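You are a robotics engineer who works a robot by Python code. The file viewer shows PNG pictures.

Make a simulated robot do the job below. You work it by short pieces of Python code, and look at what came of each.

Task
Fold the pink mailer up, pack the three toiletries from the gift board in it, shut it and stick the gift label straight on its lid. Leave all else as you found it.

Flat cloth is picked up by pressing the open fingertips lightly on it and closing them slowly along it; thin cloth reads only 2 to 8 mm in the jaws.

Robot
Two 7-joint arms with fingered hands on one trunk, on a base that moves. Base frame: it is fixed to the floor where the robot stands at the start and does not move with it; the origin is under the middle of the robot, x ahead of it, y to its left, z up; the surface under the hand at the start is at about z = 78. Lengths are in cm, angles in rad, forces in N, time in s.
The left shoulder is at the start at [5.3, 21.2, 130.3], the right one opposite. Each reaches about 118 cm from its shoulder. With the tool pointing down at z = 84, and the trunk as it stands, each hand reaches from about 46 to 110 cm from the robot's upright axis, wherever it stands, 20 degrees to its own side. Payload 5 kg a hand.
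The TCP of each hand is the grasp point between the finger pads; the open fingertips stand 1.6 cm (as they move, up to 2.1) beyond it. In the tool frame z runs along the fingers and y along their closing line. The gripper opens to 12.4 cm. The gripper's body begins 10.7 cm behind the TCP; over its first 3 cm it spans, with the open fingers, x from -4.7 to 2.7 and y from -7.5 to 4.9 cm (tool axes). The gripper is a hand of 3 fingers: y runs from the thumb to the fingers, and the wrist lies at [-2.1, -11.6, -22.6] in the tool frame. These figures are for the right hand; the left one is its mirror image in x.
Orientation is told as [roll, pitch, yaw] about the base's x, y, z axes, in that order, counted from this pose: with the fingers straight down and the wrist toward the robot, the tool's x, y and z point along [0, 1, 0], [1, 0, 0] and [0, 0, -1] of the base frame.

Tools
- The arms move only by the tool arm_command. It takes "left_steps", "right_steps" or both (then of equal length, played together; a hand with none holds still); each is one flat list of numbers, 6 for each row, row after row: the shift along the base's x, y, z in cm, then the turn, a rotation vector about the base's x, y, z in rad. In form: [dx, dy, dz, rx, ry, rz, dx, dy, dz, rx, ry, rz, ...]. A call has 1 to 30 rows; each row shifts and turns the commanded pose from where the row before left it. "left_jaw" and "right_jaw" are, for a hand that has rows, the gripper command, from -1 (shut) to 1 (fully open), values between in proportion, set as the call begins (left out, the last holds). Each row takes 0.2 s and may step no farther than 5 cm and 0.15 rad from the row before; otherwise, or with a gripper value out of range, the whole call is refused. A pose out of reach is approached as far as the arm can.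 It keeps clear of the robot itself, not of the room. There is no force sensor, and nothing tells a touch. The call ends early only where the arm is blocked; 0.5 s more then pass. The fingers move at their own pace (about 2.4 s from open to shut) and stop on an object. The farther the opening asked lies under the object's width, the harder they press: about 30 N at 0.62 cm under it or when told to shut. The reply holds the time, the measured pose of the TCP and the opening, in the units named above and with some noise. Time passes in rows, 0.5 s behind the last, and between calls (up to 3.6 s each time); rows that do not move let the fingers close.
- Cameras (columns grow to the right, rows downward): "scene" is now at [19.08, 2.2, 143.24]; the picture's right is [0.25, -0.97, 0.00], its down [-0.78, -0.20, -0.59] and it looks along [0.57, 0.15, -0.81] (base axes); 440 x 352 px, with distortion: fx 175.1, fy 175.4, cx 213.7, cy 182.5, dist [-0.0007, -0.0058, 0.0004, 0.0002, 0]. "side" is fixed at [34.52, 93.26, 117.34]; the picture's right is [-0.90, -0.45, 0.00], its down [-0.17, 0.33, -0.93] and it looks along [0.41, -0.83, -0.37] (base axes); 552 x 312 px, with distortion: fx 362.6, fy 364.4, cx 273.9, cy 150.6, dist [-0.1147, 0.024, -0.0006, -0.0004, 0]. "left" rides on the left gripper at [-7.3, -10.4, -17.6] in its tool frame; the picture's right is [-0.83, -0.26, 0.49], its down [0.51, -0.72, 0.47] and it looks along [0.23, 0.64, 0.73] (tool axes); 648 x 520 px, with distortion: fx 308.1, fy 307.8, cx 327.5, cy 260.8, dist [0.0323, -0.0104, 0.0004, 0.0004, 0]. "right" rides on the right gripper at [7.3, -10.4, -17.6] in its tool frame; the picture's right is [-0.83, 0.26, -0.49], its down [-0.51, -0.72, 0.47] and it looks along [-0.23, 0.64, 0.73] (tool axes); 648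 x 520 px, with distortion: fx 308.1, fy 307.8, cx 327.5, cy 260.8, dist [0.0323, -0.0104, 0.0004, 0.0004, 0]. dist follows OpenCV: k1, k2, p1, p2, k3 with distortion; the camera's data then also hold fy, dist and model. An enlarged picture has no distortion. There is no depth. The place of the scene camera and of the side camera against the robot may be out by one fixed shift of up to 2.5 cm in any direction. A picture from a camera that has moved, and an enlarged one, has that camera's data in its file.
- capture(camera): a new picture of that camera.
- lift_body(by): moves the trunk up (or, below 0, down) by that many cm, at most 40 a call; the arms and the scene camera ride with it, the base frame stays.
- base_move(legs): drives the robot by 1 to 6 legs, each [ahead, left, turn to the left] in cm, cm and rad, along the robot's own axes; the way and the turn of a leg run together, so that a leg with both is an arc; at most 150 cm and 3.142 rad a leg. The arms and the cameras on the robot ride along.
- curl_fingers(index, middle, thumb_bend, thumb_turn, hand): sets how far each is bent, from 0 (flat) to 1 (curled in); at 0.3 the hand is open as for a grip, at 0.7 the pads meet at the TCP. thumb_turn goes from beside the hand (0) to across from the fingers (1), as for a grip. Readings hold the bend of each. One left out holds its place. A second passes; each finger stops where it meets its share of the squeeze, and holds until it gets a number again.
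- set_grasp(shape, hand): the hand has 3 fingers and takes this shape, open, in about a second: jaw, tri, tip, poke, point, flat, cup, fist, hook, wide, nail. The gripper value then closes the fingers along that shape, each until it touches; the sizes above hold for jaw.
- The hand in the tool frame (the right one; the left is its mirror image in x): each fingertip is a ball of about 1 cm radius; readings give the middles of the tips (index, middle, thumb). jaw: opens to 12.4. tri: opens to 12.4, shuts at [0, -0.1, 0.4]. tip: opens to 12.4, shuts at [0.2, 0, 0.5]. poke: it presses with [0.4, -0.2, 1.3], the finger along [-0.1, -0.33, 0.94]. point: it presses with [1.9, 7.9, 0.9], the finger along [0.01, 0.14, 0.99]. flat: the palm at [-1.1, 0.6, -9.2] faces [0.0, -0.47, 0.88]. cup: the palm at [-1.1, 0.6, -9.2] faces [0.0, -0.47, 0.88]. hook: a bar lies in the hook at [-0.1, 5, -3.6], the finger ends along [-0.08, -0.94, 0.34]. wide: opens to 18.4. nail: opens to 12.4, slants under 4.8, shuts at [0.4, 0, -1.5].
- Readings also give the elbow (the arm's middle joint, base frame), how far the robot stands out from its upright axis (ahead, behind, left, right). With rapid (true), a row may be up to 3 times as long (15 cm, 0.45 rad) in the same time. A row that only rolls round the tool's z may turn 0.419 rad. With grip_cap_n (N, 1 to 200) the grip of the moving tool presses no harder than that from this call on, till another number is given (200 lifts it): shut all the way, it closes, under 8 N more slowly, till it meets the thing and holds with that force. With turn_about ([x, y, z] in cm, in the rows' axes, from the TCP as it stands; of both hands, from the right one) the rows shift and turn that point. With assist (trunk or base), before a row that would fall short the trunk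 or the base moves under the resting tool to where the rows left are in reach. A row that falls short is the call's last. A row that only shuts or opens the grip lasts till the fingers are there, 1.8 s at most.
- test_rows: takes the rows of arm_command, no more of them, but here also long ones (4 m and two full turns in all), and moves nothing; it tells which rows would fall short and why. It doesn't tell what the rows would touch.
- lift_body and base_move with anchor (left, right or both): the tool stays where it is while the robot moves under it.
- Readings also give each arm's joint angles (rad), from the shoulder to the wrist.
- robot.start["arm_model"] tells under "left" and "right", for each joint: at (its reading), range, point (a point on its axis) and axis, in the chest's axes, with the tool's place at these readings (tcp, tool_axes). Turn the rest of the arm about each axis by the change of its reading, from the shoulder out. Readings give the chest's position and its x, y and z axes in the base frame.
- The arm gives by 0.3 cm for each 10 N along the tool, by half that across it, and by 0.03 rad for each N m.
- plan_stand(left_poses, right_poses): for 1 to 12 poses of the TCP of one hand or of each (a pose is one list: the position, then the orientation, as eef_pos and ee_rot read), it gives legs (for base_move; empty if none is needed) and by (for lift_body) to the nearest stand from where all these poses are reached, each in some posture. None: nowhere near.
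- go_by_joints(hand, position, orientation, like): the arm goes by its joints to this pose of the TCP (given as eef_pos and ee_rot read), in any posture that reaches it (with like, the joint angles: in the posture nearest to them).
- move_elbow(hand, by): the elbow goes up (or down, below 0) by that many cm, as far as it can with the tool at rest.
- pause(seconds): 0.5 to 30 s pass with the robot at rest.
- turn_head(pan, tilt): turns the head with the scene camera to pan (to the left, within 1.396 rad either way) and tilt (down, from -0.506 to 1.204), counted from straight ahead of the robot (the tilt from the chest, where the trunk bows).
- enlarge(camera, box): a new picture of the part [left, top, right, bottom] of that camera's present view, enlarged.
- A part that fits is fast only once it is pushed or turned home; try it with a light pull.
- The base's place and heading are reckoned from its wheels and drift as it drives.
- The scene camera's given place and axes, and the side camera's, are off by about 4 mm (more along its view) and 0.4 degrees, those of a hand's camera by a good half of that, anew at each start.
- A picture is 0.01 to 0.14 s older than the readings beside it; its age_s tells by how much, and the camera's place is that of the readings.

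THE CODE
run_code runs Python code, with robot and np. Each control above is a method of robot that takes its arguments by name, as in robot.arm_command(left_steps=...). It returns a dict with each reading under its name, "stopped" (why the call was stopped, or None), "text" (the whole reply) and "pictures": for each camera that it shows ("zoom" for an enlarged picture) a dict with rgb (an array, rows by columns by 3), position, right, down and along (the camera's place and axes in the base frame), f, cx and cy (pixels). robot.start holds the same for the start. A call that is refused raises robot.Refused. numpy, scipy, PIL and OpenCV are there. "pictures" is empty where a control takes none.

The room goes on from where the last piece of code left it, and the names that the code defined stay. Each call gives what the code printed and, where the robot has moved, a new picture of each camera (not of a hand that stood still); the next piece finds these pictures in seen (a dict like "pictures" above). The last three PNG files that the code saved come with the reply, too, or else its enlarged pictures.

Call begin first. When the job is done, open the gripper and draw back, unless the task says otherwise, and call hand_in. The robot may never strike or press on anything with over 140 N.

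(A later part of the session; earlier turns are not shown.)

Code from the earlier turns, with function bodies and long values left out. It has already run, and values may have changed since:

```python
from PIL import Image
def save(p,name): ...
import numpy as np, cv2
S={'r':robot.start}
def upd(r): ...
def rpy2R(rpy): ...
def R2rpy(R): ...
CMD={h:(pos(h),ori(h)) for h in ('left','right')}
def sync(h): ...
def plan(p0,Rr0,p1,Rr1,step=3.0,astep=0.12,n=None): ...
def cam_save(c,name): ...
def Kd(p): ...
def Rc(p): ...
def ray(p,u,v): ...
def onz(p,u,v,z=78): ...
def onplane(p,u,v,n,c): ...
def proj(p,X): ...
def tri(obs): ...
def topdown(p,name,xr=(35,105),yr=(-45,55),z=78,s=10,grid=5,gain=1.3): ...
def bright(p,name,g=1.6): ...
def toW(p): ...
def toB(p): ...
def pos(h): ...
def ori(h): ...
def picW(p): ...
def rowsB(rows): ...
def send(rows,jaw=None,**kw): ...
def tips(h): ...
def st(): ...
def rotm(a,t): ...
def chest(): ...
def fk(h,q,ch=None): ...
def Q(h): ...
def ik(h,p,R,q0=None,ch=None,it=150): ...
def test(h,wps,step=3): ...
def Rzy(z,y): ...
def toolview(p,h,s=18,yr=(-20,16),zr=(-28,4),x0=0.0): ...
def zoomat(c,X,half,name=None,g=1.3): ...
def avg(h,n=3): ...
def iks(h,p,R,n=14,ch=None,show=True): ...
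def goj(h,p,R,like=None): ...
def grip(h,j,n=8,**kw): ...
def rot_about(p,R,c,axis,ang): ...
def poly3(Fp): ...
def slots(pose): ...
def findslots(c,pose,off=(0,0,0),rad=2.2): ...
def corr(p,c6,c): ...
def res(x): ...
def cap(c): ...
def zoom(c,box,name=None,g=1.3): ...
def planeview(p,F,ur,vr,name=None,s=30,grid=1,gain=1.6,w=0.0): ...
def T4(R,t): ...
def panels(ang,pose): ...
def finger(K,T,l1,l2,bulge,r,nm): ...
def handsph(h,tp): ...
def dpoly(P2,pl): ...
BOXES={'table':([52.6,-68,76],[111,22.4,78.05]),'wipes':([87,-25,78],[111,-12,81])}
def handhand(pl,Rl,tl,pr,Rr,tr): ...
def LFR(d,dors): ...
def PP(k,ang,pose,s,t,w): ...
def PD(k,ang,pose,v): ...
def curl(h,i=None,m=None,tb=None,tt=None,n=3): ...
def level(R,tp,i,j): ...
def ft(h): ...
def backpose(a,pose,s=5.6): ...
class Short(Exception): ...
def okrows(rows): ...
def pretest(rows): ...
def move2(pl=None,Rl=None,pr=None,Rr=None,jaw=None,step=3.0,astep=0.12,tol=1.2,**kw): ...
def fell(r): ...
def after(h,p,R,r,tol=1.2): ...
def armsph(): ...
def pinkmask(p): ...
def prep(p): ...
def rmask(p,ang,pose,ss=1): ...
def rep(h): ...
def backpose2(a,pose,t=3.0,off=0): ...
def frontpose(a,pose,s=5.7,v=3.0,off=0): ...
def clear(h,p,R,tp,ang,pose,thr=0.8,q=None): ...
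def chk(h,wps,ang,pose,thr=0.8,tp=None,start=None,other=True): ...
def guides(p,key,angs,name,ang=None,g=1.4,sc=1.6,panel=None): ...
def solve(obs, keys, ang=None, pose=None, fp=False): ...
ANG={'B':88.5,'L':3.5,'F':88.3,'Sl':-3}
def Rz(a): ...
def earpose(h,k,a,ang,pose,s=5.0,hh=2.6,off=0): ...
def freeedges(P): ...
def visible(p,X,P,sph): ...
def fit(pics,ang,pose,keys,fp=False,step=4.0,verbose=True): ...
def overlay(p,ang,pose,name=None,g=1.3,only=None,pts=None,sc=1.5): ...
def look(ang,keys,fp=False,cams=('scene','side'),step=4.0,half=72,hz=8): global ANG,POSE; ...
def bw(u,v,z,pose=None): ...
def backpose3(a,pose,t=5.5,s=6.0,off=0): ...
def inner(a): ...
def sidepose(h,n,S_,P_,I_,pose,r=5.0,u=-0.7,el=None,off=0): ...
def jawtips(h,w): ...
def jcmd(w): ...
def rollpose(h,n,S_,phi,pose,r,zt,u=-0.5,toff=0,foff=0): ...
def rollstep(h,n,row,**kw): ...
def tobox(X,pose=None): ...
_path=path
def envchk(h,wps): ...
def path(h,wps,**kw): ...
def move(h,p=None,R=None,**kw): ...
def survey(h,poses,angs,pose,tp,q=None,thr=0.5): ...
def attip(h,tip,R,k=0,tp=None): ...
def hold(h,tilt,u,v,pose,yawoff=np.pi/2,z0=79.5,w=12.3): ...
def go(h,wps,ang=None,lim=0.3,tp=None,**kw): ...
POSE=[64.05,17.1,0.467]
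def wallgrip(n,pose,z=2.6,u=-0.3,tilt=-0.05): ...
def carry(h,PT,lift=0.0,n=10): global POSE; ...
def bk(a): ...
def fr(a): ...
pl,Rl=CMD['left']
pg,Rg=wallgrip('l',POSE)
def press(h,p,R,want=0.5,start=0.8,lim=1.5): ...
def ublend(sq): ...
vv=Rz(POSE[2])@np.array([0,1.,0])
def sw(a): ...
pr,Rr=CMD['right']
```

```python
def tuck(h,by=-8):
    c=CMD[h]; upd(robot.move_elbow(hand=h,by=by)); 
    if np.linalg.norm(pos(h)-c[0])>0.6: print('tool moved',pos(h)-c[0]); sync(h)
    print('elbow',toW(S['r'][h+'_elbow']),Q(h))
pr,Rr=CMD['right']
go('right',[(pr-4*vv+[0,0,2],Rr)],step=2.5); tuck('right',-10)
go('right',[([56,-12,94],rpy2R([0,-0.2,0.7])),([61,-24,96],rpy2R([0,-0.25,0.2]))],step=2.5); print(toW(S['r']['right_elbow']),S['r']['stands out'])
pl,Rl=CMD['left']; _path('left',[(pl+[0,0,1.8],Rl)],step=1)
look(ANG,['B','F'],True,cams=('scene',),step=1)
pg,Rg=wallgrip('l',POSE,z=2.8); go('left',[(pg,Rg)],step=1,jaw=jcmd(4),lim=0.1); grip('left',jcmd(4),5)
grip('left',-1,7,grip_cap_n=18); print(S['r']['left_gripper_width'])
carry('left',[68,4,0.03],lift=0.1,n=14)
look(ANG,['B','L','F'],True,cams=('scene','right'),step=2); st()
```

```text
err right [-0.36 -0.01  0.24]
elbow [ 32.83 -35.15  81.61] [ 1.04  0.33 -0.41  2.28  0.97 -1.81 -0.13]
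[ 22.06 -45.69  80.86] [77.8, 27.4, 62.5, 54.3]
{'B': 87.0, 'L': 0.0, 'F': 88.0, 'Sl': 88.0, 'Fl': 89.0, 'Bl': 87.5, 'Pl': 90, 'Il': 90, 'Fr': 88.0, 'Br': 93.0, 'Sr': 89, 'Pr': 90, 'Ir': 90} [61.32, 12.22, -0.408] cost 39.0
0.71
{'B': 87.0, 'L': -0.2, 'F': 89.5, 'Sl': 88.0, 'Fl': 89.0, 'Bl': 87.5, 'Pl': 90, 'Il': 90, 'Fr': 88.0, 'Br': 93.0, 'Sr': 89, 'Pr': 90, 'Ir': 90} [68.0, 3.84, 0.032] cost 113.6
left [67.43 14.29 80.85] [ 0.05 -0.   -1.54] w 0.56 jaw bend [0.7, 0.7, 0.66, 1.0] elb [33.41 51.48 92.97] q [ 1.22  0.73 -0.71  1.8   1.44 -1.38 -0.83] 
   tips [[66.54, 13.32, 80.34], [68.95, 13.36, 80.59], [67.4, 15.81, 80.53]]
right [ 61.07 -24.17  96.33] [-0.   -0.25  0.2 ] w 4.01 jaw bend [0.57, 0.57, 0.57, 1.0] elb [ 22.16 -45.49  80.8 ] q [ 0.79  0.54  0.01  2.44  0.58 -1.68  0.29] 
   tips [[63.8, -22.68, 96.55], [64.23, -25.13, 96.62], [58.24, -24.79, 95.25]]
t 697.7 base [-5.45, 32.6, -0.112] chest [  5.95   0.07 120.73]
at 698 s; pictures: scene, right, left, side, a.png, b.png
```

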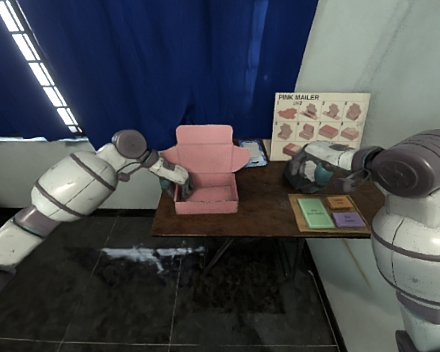

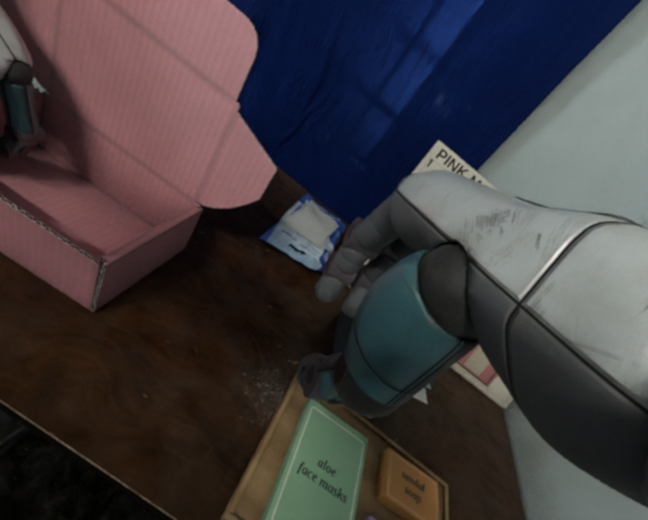

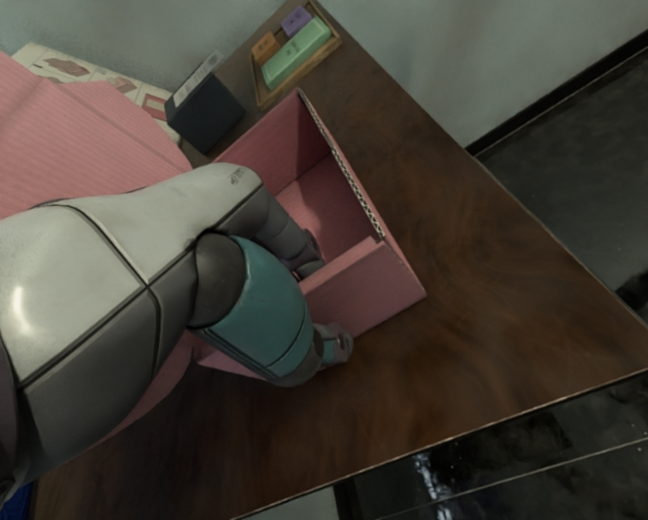

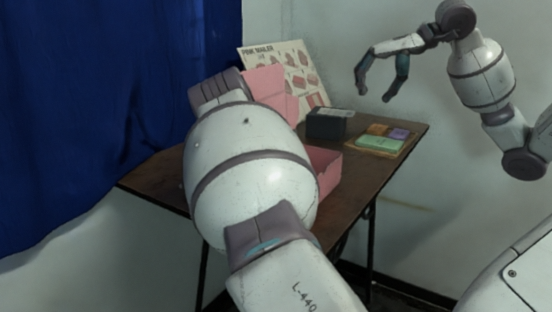

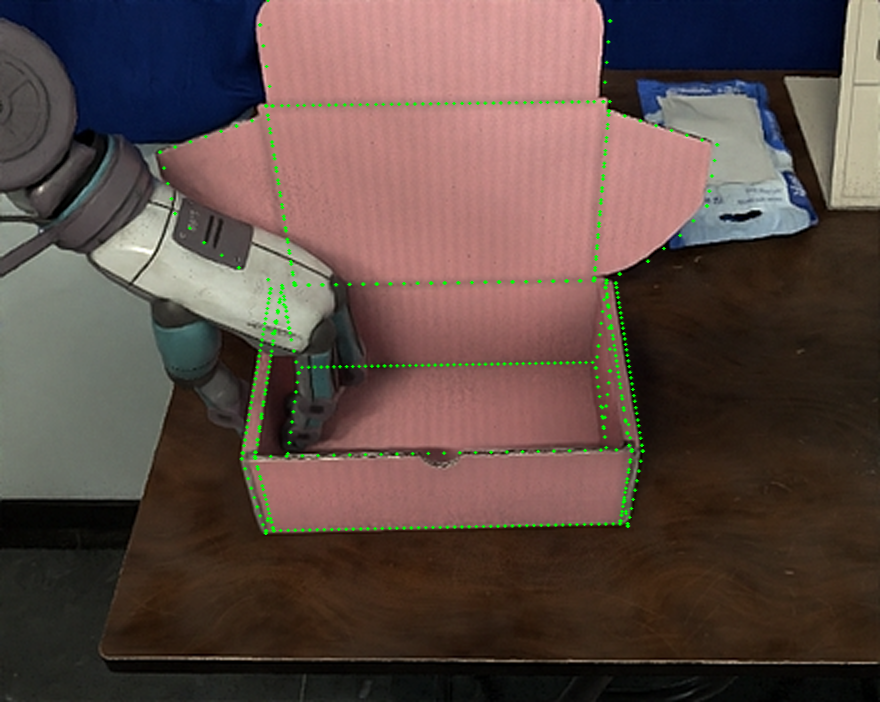

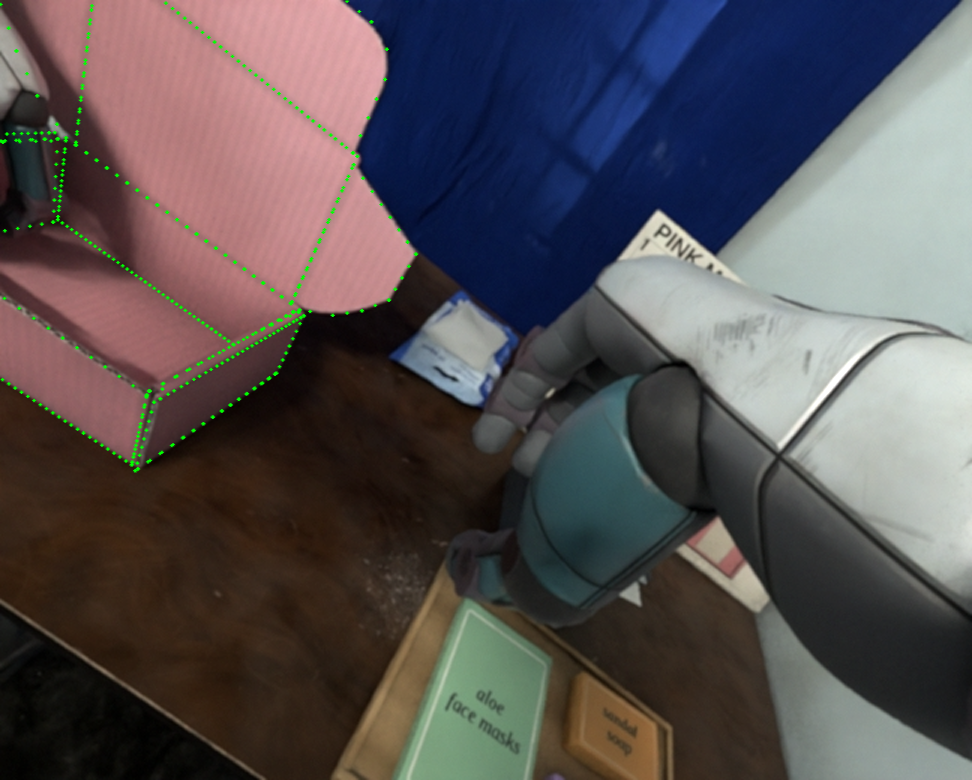

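```python
grip('left',jcmd(4),6,grip_cap_n=200); pl,Rl=CMD['left']; move('left',pl+[0,0,8.5],Rl,step=2)
go('left',[(bw(-3.5,16,11),rpy2R([0,-0.25,-1.35]))],step=2)
zoomat('left',bw(1,-10,1.5),60,'a.png',2.4)
go('right',[([63,-13,91],rpy2R([0,-0.2,1.15]))],step=2.5)
zoomat('right',bw(1,10,1.5),60,'b.png',2.4)
zoomat('scene',bw(0,0,4),37,'c.png',1.4);
```

```text
at 705 s; pictures: scene, right, left, side, a.png, b.png, c.png
```

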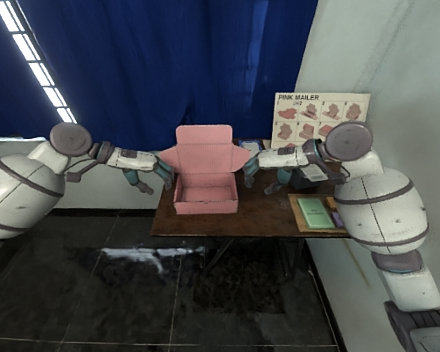

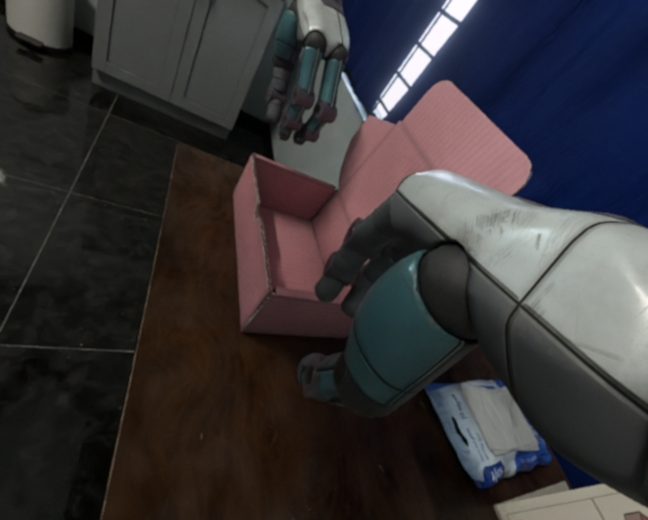

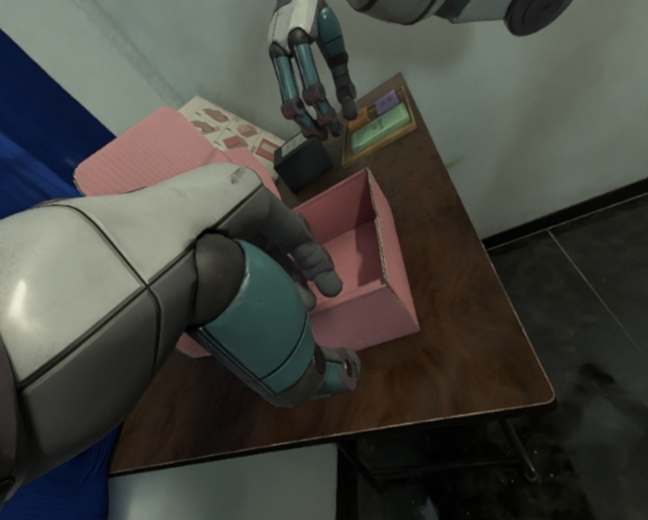

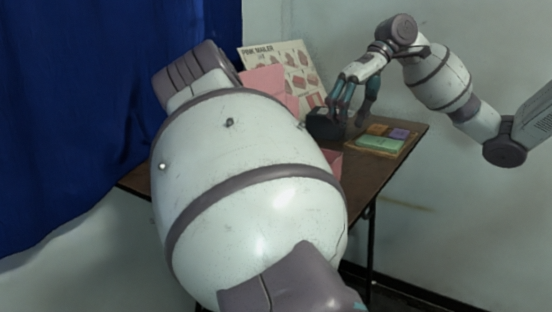

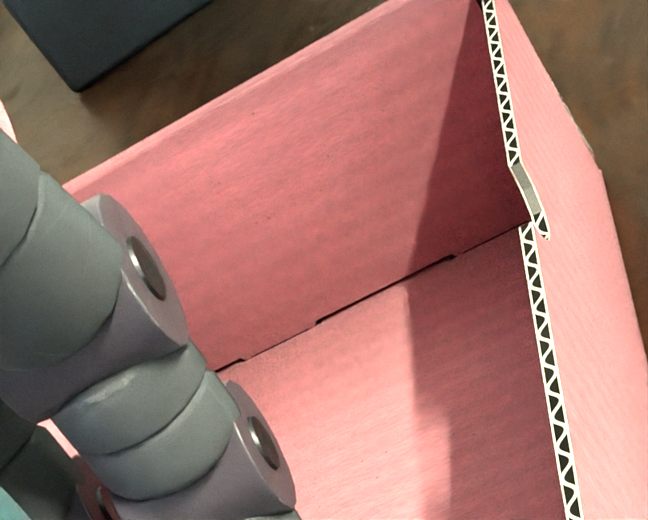

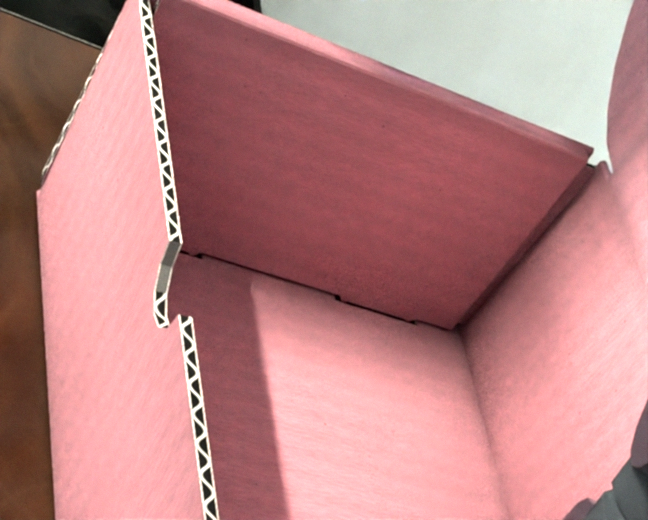

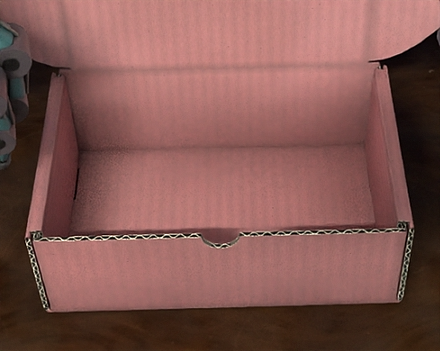

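```python
look(ANG,['B','L','F'],True,cams=('scene','right'),step=1)
for h,side in(('left',1),('right',-1)):
    R=Rz(POSE[2])@rpy2R([0,0,-side*np.pi/2]); tp=jawtips(h,8); mid=(tp[0]+tp[1])/2
    p=bw(0,side*10.15,8.75)-R@mid
    go(h,[(p+[0,0,3],R)],tp=tp,jaw=jcmd(8),step=2); grip(h,jcmd(8),3); mid=(ft(h)[0]+ft(h)[1])/2; p=bw(0,side*10.15,8.75)-R@mid
    move(h,p+[0,0,0.8],R,step=1); grip(h,jcmd(8),2); e0=pos(h)-CMD[h][0]; p=p-e0*[1,1,0]
    for dz in(0.3,0.05,-0.2,-0.45,-0.7):
        _path(h,[(p+[0,0,dz],R)],pre=False); send({h:[[0]*6]}); e=pos(h)[2]-CMD[h][0][2]-e0[2]; print(h,dz,round(e,2),tobox(tips(h))[:2].round(2).tolist())
        if e>0.3: break
    move(h,p+[0,0,3],R,step=1.5)
move2(bw(-3.5,17,11.5),rpy2R([0,-0.25,-1.3]),[63,-14,91.5],rpy2R([0,-0.2,1.1]))
zoomat('left',bw(1,-10,1.5),60,'a.png',2.4); zoomat('right',bw(1,10,1.5),60,'b.png',2.4); zoomat('scene',bw(0,0,4),37,'c.png',1.4);
```

```text
{'B': 85.5, 'L': 1.8, 'F': 89.0, 'Sl': 88.0, 'Fl': 89.0, 'Bl': 87.5, 'Pl': 90, 'Il': 90, 'Fr': 88.0, 'Br': 93.0, 'Sr': 89, 'Pr': 90, 'Ir': 90} [67.84, 4.12, 0.038] cost 130.0
left 0.3 0.09 [[-1.1, 10.16, 9.04], [1.24, 10.18, 9.14]]
left 0.05 0.01 [[-1.06, 10.28, 8.7], [1.28, 10.31, 8.8]]
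left -0.2 0.13 [[-1.06, 10.35, 8.58], [1.32, 10.38, 8.64]]
left -0.45 0.23 [[-1.0, 10.25, 8.44], [1.39, 10.24, 8.56]]
err left [ 0.23 -0.14  0.39]
left -0.7 0.44 [[-0.99, 10.21, 8.44], [1.4, 10.2, 8.57]]
right 0.3 -0.06 [[-1.31, -10.1, 9.22], [1.06, -10.14, 9.28]]
right 0.05 0.09 [[-1.26, -10.03, 9.12], [1.11, -10.08, 9.18]]
right -0.2 -0.07 [[-1.34, -10.09, 8.71], [1.03, -10.13, 8.77]]
right -0.45 -0.1 [[-1.35, -10.1, 8.44], [1.04, -10.05, 8.51]]
err right [-0.13 -0.26  0.29]
right -0.7 -0.02 [[-1.28, -10.17, 8.29], [1.15, -10.18, 8.45]]
at 726 s; pictures: scene, right, left, side, a.png, b.png, c.png
```

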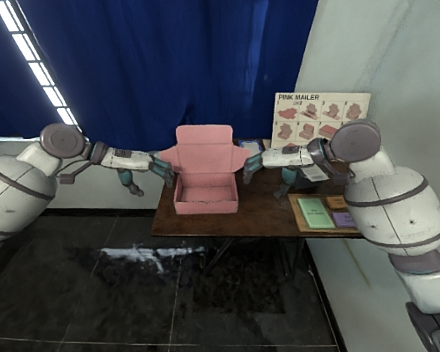

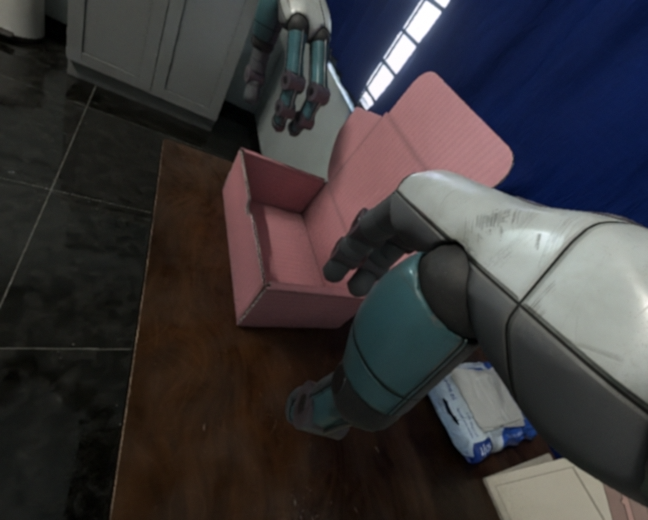

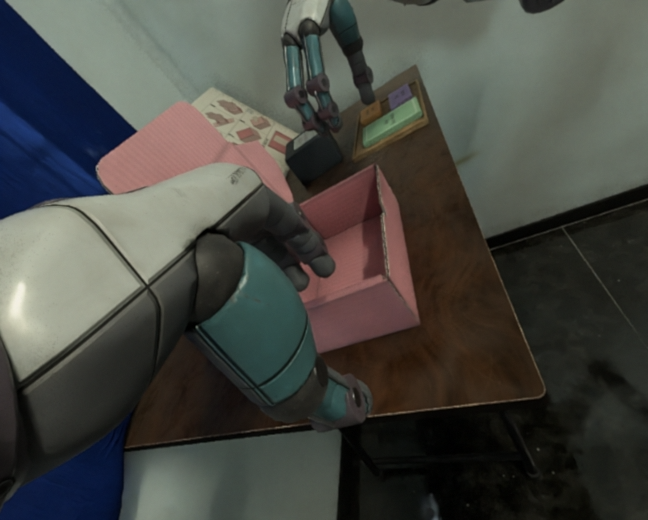

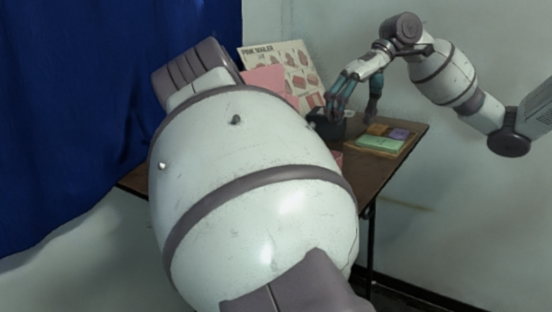

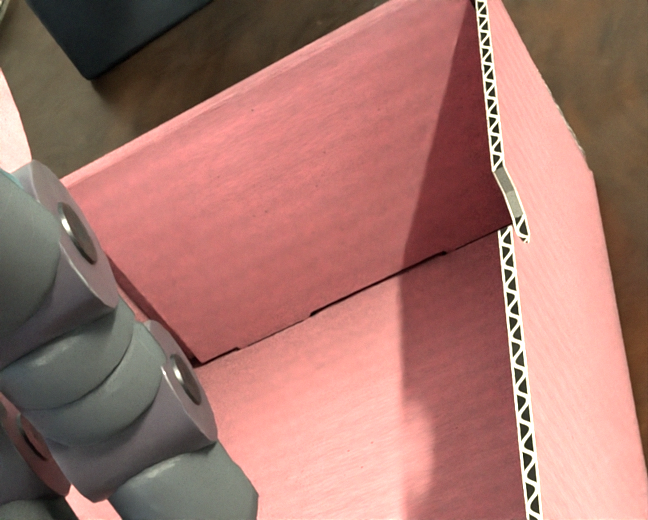

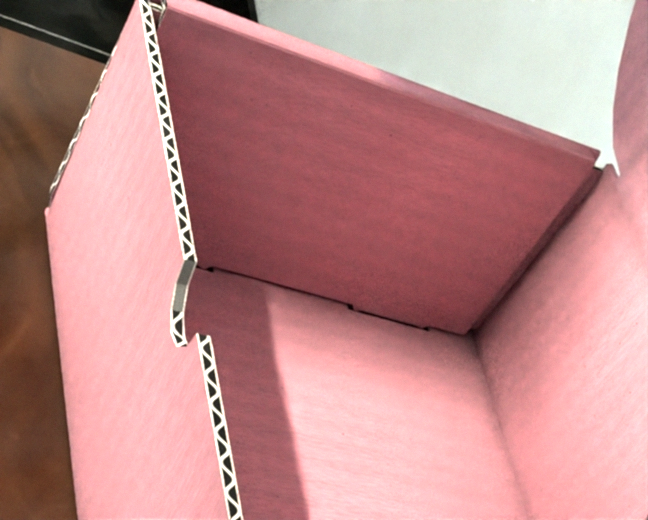

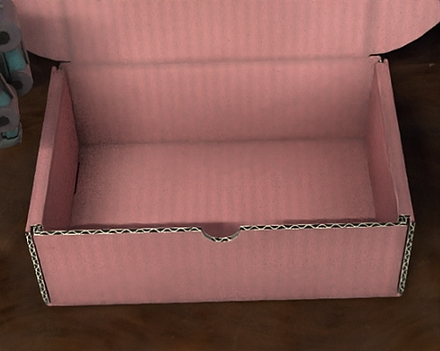

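```python
z=zoomat('left',bw(1,-10,1.5),60)
for uv in((280,335),(470,243),(203,363)): print(tobox(onz(z,*uv,78.27)))
z=zoomat('right',bw(1,10,1.5),60)
for uv in((390,319),(465,333)): print(tobox(onz(z,*uv,78.27)))
zoomat('left',bw(1,-10,0.3),54,'c.png',2.6)
go('right',[([62,-24,95],rpy2R([0,-0.15,0.4])),([62,-30,95],rpy2R([0,0,-0.55]))],step=2.5,jaw=1); st()
ZI1=zoomat('right',[63,-41,80],170,'a.png',1.6)
ZI2=zoomat('scene',[63,-41,80],50,'b.png',1.6)
```

```text
[ 3.45 -9.66  0.12]
[-2.85 -9.89  0.12]
[  6.23 -10.03   0.12]
[ 3.79 10.02  0.12]
[ 6.52 10.35  0.12]
left [63.64 20.66 89.62] [ 0.   -0.25 -1.3 ] w 7.84 jaw bend [0.45, 0.44, 0.45, 0.99] elb [24.54 58.78 95.44] q [ 1.04  0.94 -0.45  1.97  1.67 -1.19 -0.7 ] 
   tips [[64.15, 15.68, 90.27], [66.58, 16.29, 90.3], [62.35, 25.35, 88.07]]
right [ 61.7  -30.16  95.07] [-0.    0.01 -0.55] w 11.7 jaw bend [0.3, 0.3, 0.34, 0.99] elb [ 28.51 -57.38  95.95] q [ 1.14  0.89 -0.47  2.32  0.58 -2.01  1.24] 
   tips [[68.06, -33.12, 94.64], [67.03, -35.26, 94.51], [55.56, -26.28, 94.89]]
t 729.2 base [-5.45, 32.6, -0.112] chest [  5.92   0.08 120.79]
at 731 s; pictures: scene, right, side, c.png, a.png, b.png
```

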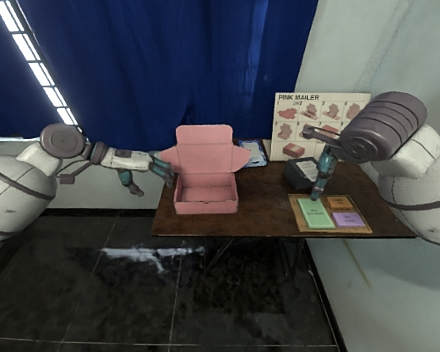

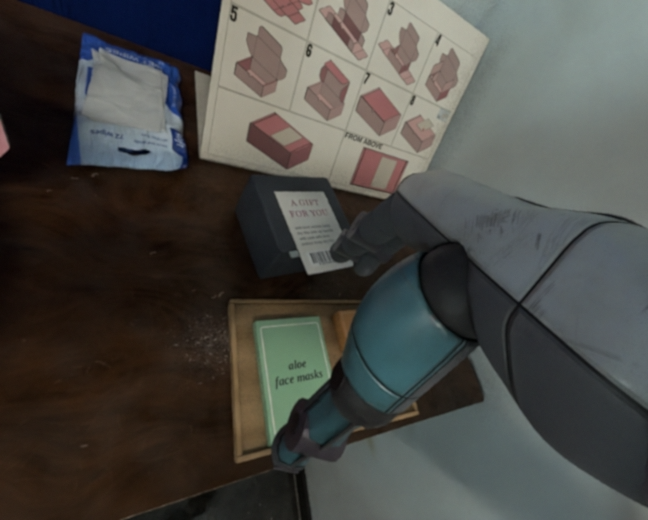

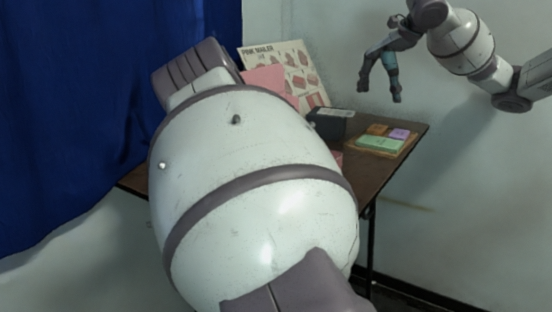

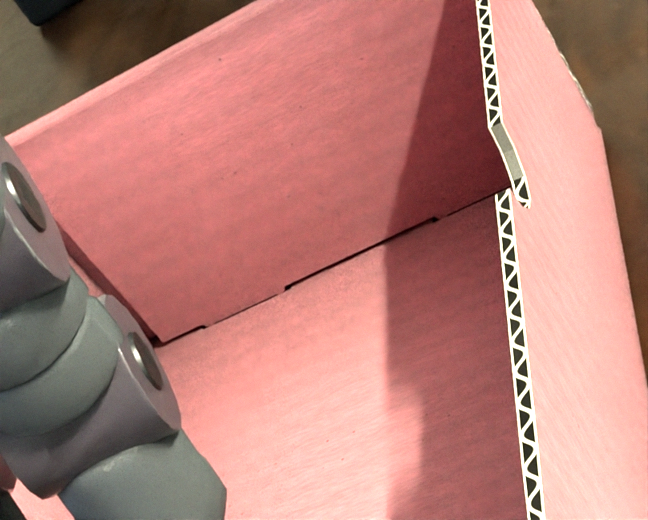

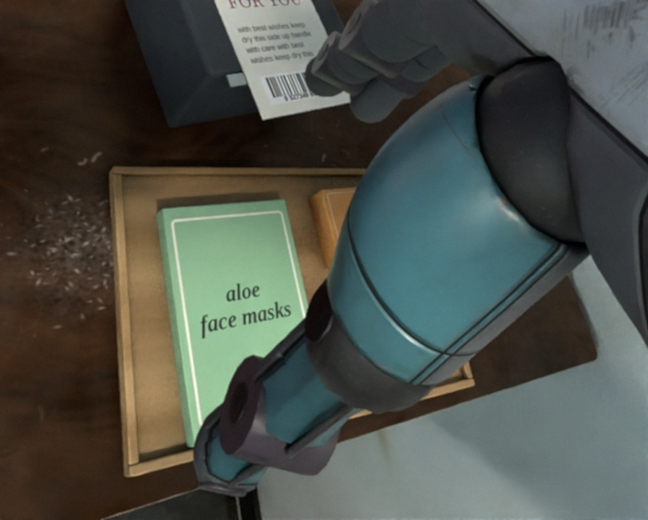

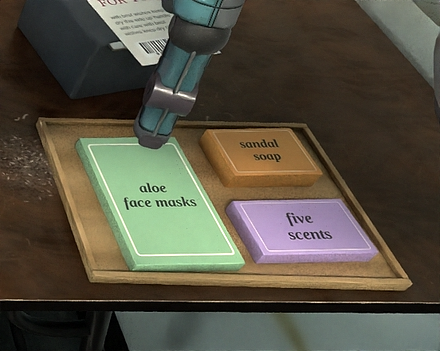

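```python
move('right',[63,-24,93],rpy2R([0,-0.25,-0.1]),step=2.5); tuck('right',-8)
go('left',[([64,30,88],rpy2R([0,-0.4,-0.9]))],step=2.5)
upd(robot.lift_body(by=10)); sync('left'); sync('right'); st()
ZI3=zoomat('side',[63,-41,80],46,'a.png',1.6)
ZI4=zoomat('scene',[63,-41,80],37,'b.png',1.6)
ZI5=zoomat('left',[63,-41,80],54,'c.png',1.8)
```

```text
REFUSED right elbow wall 2.8 at [ 62.67 -26.    93.67]
Traceback (most recent call last):
  File "code95", line 2, in <module>
    move('right',[63,-24,93],rpy2R([0,-0.25,-0.1]),step=2.5); tuck('right',-8)
    ~~~~^^^^^^^^^^^^^^^^^^^^^^^^^^^^^^^^^^^^^^^^^^^^^^^^^^^^
  File "code67", line 22, in move
    def move(h,p=None,R=None,**kw): return path(h,[(p,R)],**kw)
                                           ~~~~^^^^^^^^^^^^^^^^
  File "code67", line 21, in path
    envchk(h,wps); return _path(h,wps,**kw)
    ~~~~~~^^^^^^^
  File "code67", line 17, in envchk
    if (d<lim).any(): i=np.argmin(d-lim); print('REFUSED',h,names[i],k,round(d[i],1),'at',pp); raise Short()
                                                                                               ^^^^^^^^^^^^^
Short
at 731 s; pictures: none, as the robot has not moved
```

```python
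go('left',[([64,30,88],rpy2R([0,-0.4,-0.9]))],step=2.5)
upd(robot.lift_body(by=10)); sync('left'); sync('right'); tuck('right',-12); st(); print(S['r']['stands out'])
```

```text
elbow [ 27.22 -54.71 103.86] [ 0.97  0.82 -0.44  2.25  0.52 -2.01  1.16]
left [64.06 29.81 97.88] [-0.  -0.4 -0.9] w 7.84 jaw bend [0.45, 0.44, 0.45, 0.99] elb [ 12.94  61.64 105.45] q [ 0.55  1.02 -0.17  1.97  1.61 -0.88 -0.6 ] 
   tips [[66.37, 25.55, 99.29], [68.37, 27.05, 99.32], [61.23, 33.38, 95.6]]
right [ 61.88 -30.07 105.18] [ 0.    0.01 -0.55] w 11.7 jaw bend [0.3, 0.3, 0.34, 0.99] elb [ 27.22 -54.71 103.86] q [ 0.97  0.82 -0.44  2.25  0.52 -2.01  1.16] 
   tips [[68.25, -33.01, 104.78], [67.22, -35.16, 104.63], [55.73, -26.21, 104.98]]
t 736.6 base [-5.45, 32.6, -0.112] chest [  3.28   0.15 130.94]
[70.9, 26.0, 71.0, 64.6]
at 737 s; pictures: scene, right, left, side
```

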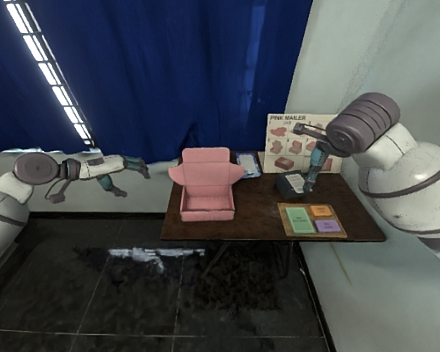

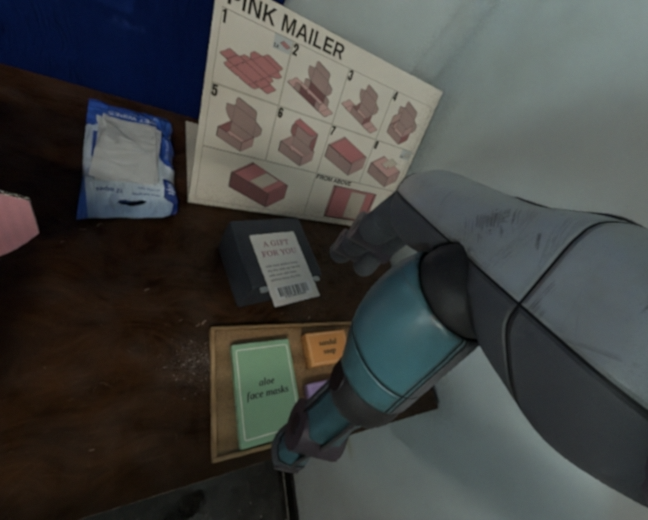

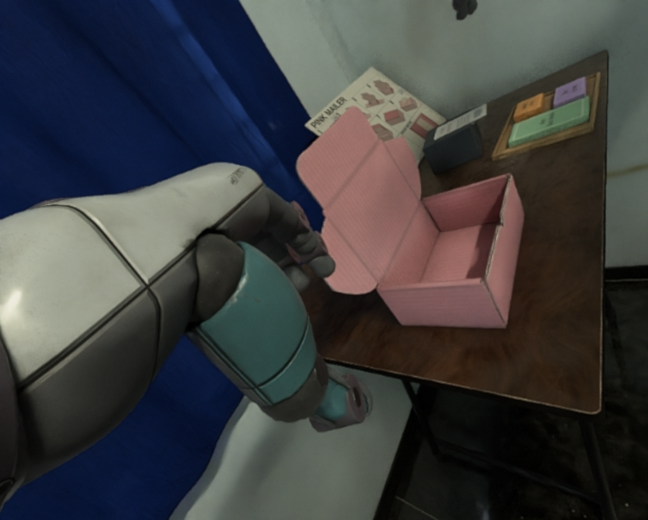

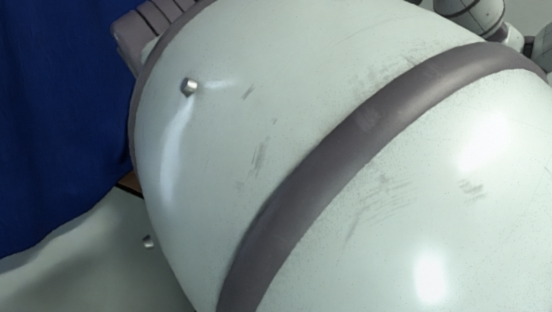

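```python
def big(p,name,g=1.6,sc=2):
    im=np.clip(np.asarray(p['rgb']).astype(float)*g,0,255).astype(np.uint8); im=cv2.resize(im,None,fx=sc,fy=sc,interpolation=cv2.INTER_CUBIC); Image.fromarray(im).save(name)
ZR=zoomat('right',[63,-40,80],85); big(ZR,'a.png',sc=1.5)
ZS=zoomat('scene',[63,-41,80],37); big(ZS,'b.png',sc=2)
ZL=zoomat('left',[63,-41,80],58); big(ZL,'c.png',1.8,sc=1.5)
```

```text
at 741 s; pictures: a.png, b.png, c.png
```

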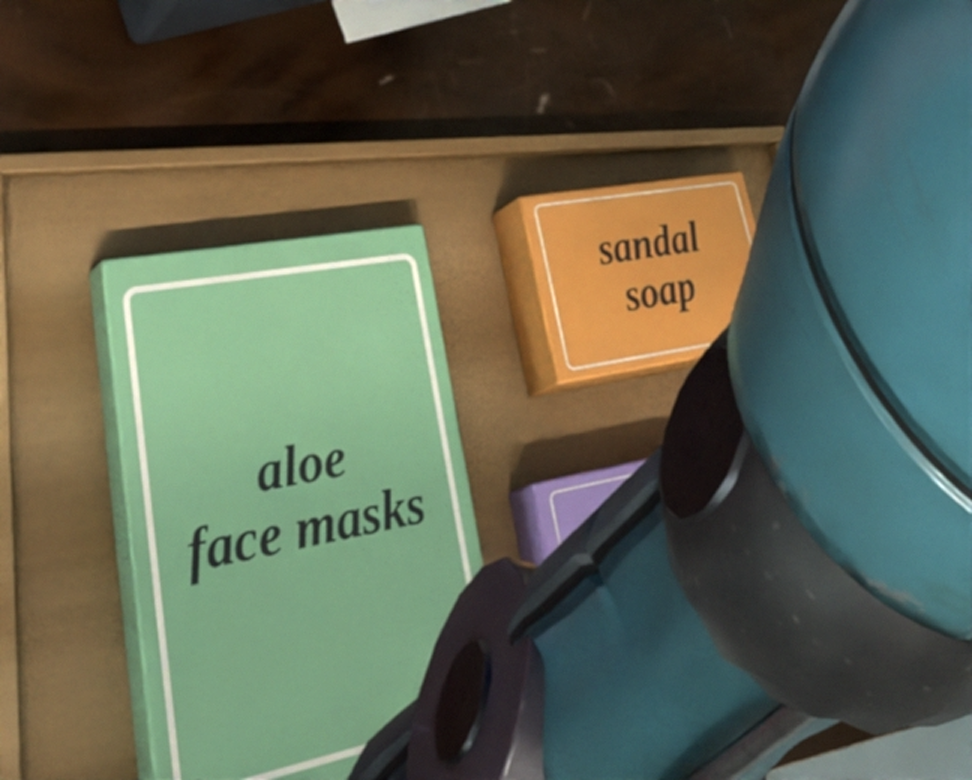

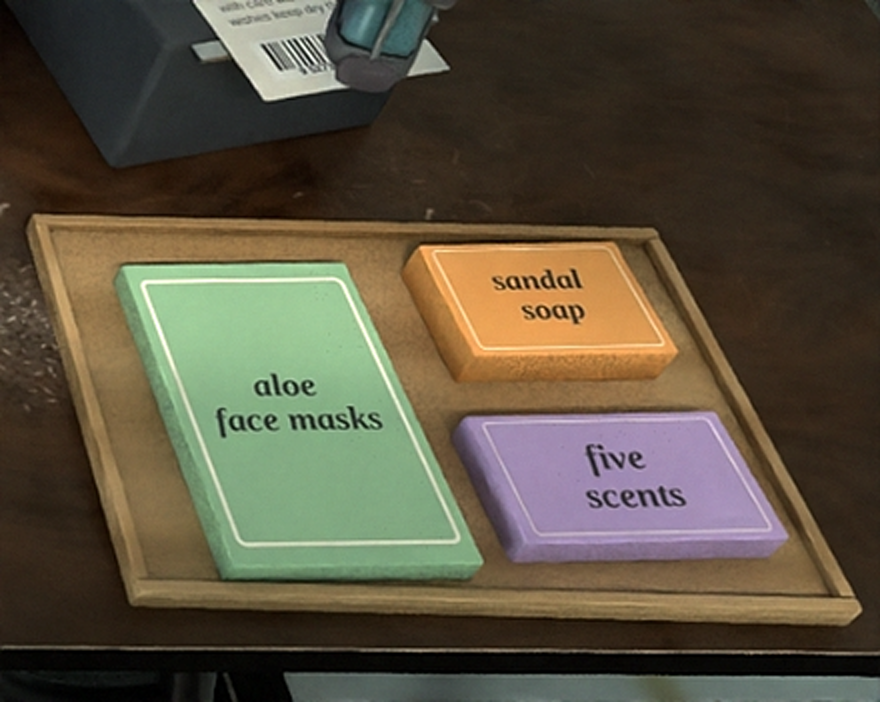

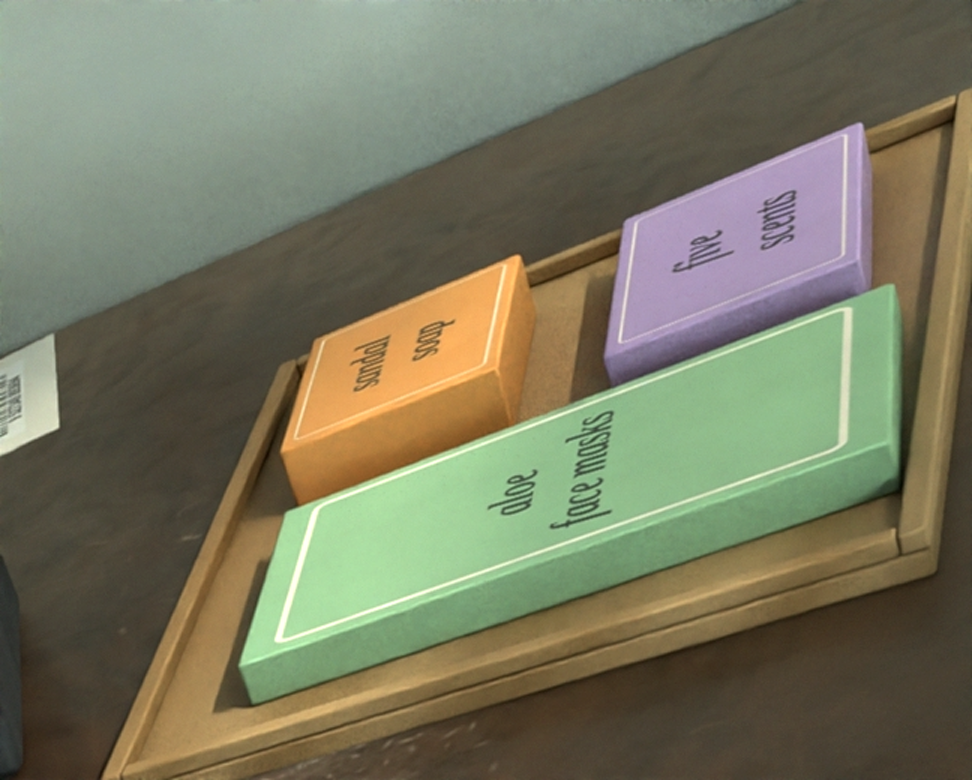

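```python
def o(p,u,v,sc): return (p,(u+0.5)/sc-0.5,(v+0.5)/sc-0.5)
r_=lambda u,v:o(ZR,u,v,1.5); s_=lambda u,v:o(ZS,u,v,2); l_=lambda u,v:o(ZL,u,v,1.5)
pts={'gFL':[r_(102,262),s_(123,265),l_(239,664)],'gFR':[r_(422,226),s_(346,263),l_(286,513)],'gNL':[s_(233,564),l_(889,444)],'gNR':[s_(483,562),l_(894,284)],'gFLb':[r_(91,272),s_(115,283),l_(251,705)],'gNLb':[s_(222,579),l_(897,491)],
'oFL':[r_(520,198),s_(421,243),l_(281,452)],'oFR':[r_(742,172),s_(614,242),l_(315,341)],'oNL':[r_(557,383),s_(476,355),l_(498,368)],'oNR':[s_(678,352),l_(520,254)],'oFLb':[r_(495,214),s_(402,272),l_(297,503)],
'pFL':[r_(527,486),s_(469,415),l_(604,354)],'pFR':[s_(715,412),l_(624,221)],'pNL':[s_(526,543),l_(859,258)],'pNR':[s_(789,538),l_(862,123)],
'rimNL':[s_(137,594),l_(933,543)],'rimFR':[s_(657,228),l_(283,363)]}
IP={}
for k,v in pts.items(): IP[k],e=tri(v); print(k,IP[k],e)
ITEM={}
for n in 'gop':
    c=np.array([IP[n+k] for k in('FL','FR','NR','NL')]); ax=(c[0]+c[1]-c[2]-c[3])/2; ay=(c[0]+c[3]-c[1]-c[2])/2
    ITEM[n]=dict(c=c.mean(0),lx=np.linalg.norm(ax[:2]),ly=np.linalg.norm(ay[:2]),yaw=(np.arctan2(ax[1],ax[0])*np.linalg.norm(ax)+np.arctan2(-ay[0],ay[1])*np.linalg.norm(ay))/(np.linalg.norm(ax)+np.linalg.norm(ay))); print(n,ITEM[n])
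```

```text
gFL [ 67.31 -30.7   79.71] [0.04, 0.05, 0.06]
gFR [ 67.51 -39.14  79.65] [0.03, 0.03, 0.06]
gNL [ 54.92 -30.88  79.76] [0.08, 0.08]
gNR [ 55.07 -39.28  79.78] [0.07, 0.07]
gFLb [ 67.36 -30.76  78.54] [0.05, 0.04, 0.05]
gNLb [ 54.95 -30.87  78.69] [0.07, 0.07]
oFL [ 67.89 -41.83  80.31] [0.02, 0.1, 0.11]
oFR [ 68.11 -49.24  80.25] [0.05, 0.05, 0.09]
oNL [ 62.97 -41.96  80.27] [0.06, 0.07, 0.12]
oNR [ 63.12 -49.25  80.35] [0.06, 0.06]
oFLb [ 67.85 -41.77  78.75] [0.07, 0.05, 0.05]
pFL [ 60.65 -40.8   80.04] [0.12, 0.1, 0.08]
pFR [ 60.9  -49.72  79.94] [0.04, 0.04]
pNL [ 55.68 -40.86  80.03] [0.04, 0.04]
pNR [ 55.95 -49.85  79.96] [0.06, 0.06]
rimNL [ 54.31 -27.79  78.76] [0.1, 0.1]
rimFR [ 69.66 -52.11  79.04] [0.09, 0.09]
g {'c': array([ 61.2 , -35.  ,  79.72]), 'lx': np.float64(12.416683251022778), 'ly': np.float64(8.420665780259082), 'yaw': np.float64(0.015867053540007347)}
o {'c': array([ 65.52, -45.57,  80.29]), 'lx': np.float64(4.957636824620585), 'ly': np.float64(7.353349772942094), 'yaw': np.float64(0.020888537893653126)}
p {'c': array([ 58.29, -45.31,  79.99]), 'lx': np.float64(4.9575382543921735), 'ly': np.float64(8.960945969846435), 'yaw': np.float64(0.025361906652304145)}
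at 741 s; pictures: none, as the robot has not moved
```

```python
BOXES['board']=([54,-52.3,78],[70,-27.7,80.3]); BOXES['disp']=([73,-44,78],[85,-31,86.5])
RY=rpy2R([0,0,-np.pi/2+0.02])
for n,xy in(('g',(63.2,-35)),('p',(58.0,-45.3)),('o',(65.2,-45.6))):
    for z in(80,92):
        p=np.r_[xy,z]; q,e=ik('left',p,RY); _,_,pts,_=fk('left',q); print(n,z,round(e,1),q,'elb',pts[3].round(0),clear('left',p,RY,jawtips('left',9),ANG,POSE,2,q))
for p,R in(([62,-18,79.6],rpy2R([0,0,0])),([62,-18,79.6],RY),(bw(1.3,0.3,1.6),RY),(bw(1.3,0.3,12),RY)):
    q,e=ik('left',p,R); _,_,pts,_=fk('left',q); print(p,round(e,1),q,'elb',pts[3].round(0),clear('left',np.array(p),R,jawtips('left',13.2),ANG,POSE,1.5,q))
wp=[([58,-30,98],rpy2R([0,-0.4,-0.1])),([44,-36,88],rpy2R([0,-0.5,0])),([36,-40,68],rpy2R([0,-0.3,0]))]
survey('right',wp,[ANG]*3,POSE,ft('right')); test('right',wp)
```

```text
g 80 0.0 [ 1.19 -0.1  -1.08  1.21  1.   -1.15 -0.56] elb [41. 14. 99.] idx_tip/board -1.0; mid_tip/board -1.0; thb_tip/board -1.0; idx_dist/board -0.9; mid_dist/board -0.6; thb_dist/board -0.5; mid_tip/table 0.5; idx_tip/table 0.5; thb_tip/table 0.7; idx_dist/table 1.4; mid_dist/table 1.7; thb_dist/table 1.7;
g 92 0.0 [ 1.31 -0.08 -1.06  1.35  1.05 -1.28 -0.42] elb [ 44.  14. 104.] 
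p 80 0.0 [ 1.18 -0.28 -1.13  1.09  0.9  -1.1  -0.48] elb [ 39.   5. 100.] idx_tip/board -1.0; mid_tip/board -1.0; thb_tip/board -1.0; idx_dist/board -0.9; mid_dist/board -0.6; thb_dist/board -0.5; mid_tip/table 0.5; idx_tip/table 0.5; thb_tip/table 0.7; idx_dist/table 1.4; mid_dist/table 1.7; thb_dist/table 1.7;
p 92 0.0 [ 1.3  -0.26 -1.11  1.23  0.96 -1.24 -0.34] elb [ 43.   6. 105.] 
o 80 0.0 [ 1.28 -0.36 -1.07  0.8   1.02 -1.05 -0.67] elb [ 41.   2. 105.] idx_tip/board -1.0; mid_tip/board -1.0; thb_tip/board -1.0; idx_dist/board -0.9; mid_dist/board -0.6; thb_dist/board -0.5; mid_tip/table 0.5; idx_tip/table 0.5; thb_tip/table 0.7; idx_dist/table 1.4; mid_dist/table 1.7; thb_dist/table 1.7;
o 92 0.0 [ 1.39 -0.32 -1.06  0.98  1.05 -1.19 -0.51] elb [ 44.   3. 109.] 
[62, -18, 79.6] 0.0 [ 0.73 -0.05 -0.83  1.74 -0.23 -1.58  0.8 ] elb [24. 17. 87.] mid_tip/table 0.1; idx_tip/table 0.1; thb_tip/table 0.2; idx_dist/table 0.9; thb_dist/table 1.3; mid_dist/table 1.3;
[62, -18, 79.6] 0.0 [ 1.09  0.22 -1.    1.55  1.07 -1.23 -0.59] elb [38. 29. 96.] mid_tip/table 0.1; idx_tip/table 0.1; thb_tip/table 0.2; idx_dist/table 0.9; idx_tip/board 1.1; mid_dist/board 1.1; mid_tip/board 1.1; thb_dist/table 1.3; mid_dist/table 1.3; idx_dist/board 1.4;
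[69.13  4.47 79.75] 0.0 [ 1.07  0.49 -0.83  1.52  1.32 -1.29 -0.91] elb [35. 42. 99.] wrist/T -0.3; mid_tip/base 0.0; idx_tip/base 0.0; thb_tip/base 0.2; mid_tip/table 0.2; idx_tip/table 0.2; thb_tip/table 0.4; flange/T 0.8; flange/L 0.8; idx_dist/base 0.9; wrist/L 0.9; idx_dist/table 1.1; thb_tip/Il 1.1; flange/Dl 1.2; wrist/Dl 1.2; thb_dist/base 1.2; mid_dist/base 1.3; thb_dist/Il 1.4; thb_dist/table 1.4; mid_dist/table 1.5;
[69.13  4.47 90.15] 0.0 [ 1.17  0.52 -0.81  1.63  1.37 -1.39 -0.78] elb [ 38.  43. 102.] 
Traceback (most recent call last):
  File "code99", line 10, in <module>
    survey('right',wp,[ANG]*3,POSE,ft('right')); test('right',wp)
    ~~~~~~^^^^^^^^^^^^^^^^^^^^^^^^^^^^^^^^^^^^^
  File "code69", line 5, in survey
    q,e=ik(h,p,R,q); _,_,pts,_=fk(h,q); print(p.round(0),'e%.1f'%e,q,'elb',pts[3].round(0),clear(h,p,R,tp,an,pose,thr,q))
                                              ^^^^^^^
AttributeError: 'list' object has no attribute 'round'. Did you mean: 'count'?
at 741 s; pictures: none, as the robot has not moved
```

```python
def survey(h,poses,angs,pose,tp,q=None,thr=0.5):
    q=Q(h) if q is None else q
    for (p,R),an in zip(poses,angs):
        p=np.array(p,float); q,e=ik(h,p,R,q); _,_,pts,_=fk(h,q); print(p.round(0),'e%.1f'%e,q,'elb',pts[3].round(0),clear(h,p,R,tp,an,pose,thr,q))
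go('right',[([64,-20,96],rpy2R([0,-0.15,0.3]))],step=2.5,jaw=jcmd(4)); tuck('right',-8)
curl('left',0,1,1,1,n=3)
look(ANG,['B','L','F'],True,cams=('scene','left'),step=1)
pg,Rg=wallgrip('r',POSE,z=3.0,tilt=-0.1); go('right',[(pg+[-1,-4,10],Rg),(pg+[0,0,8],Rg),(pg,Rg)],step=2); grip('right',-1,7,grip_cap_n=15); print(S['r']['right_gripper_width'])
Rl=LFR([0.7,-0.65,-0.3],[0,0,1])
def lidpush(L_): return attip('left',PP('L',{**ANG,'L':L_},POSE,9.5,4.0,1.15),Rl)
go('left',[lidpush(25),lidpush(10)],step=2)
path('left',[lidpush(a) for a in(0,-8,-16)],step=0.7)
look({**ANG,'L':-14},['B','L'],True,cams=('scene','right'),step=2); print(ft('left'))
```

```text
elbow [ 19.88 -50.74  95.61] [ 0.67  0.69 -0.33  2.21  0.59 -1.38  0.39]
{'B': 87.5, 'L': -1.0, 'F': 87.5, 'Sl': 88.0, 'Fl': 89.0, 'Bl': 87.5, 'Pl': 90, 'Il': 90, 'Fr': 88.0, 'Br': 93.0, 'Sr': 89, 'Pr': 90, 'Ir': 90} [68.08, 4.16, 0.042] cost 170.1
0.31
{'B': 81.5, 'L': -2.5, 'F': 87.5, 'Sl': 88.0, 'Fl': 89.0, 'Bl': 87.5, 'Pl': 90, 'Il': 90, 'Fr': 88.0, 'Br': 93.0, 'Sr': 89, 'Pr': 90, 'Ir': 90} [68.24, 3.6, 0.027] cost 109.7
[[-1.87 12.01 -3.09]
 [ 1.4  -0.77 -7.02]
 [-1.44  4.36 -4.21]]
at 762 s; pictures: scene, right, left, side, a.png, b.png
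```

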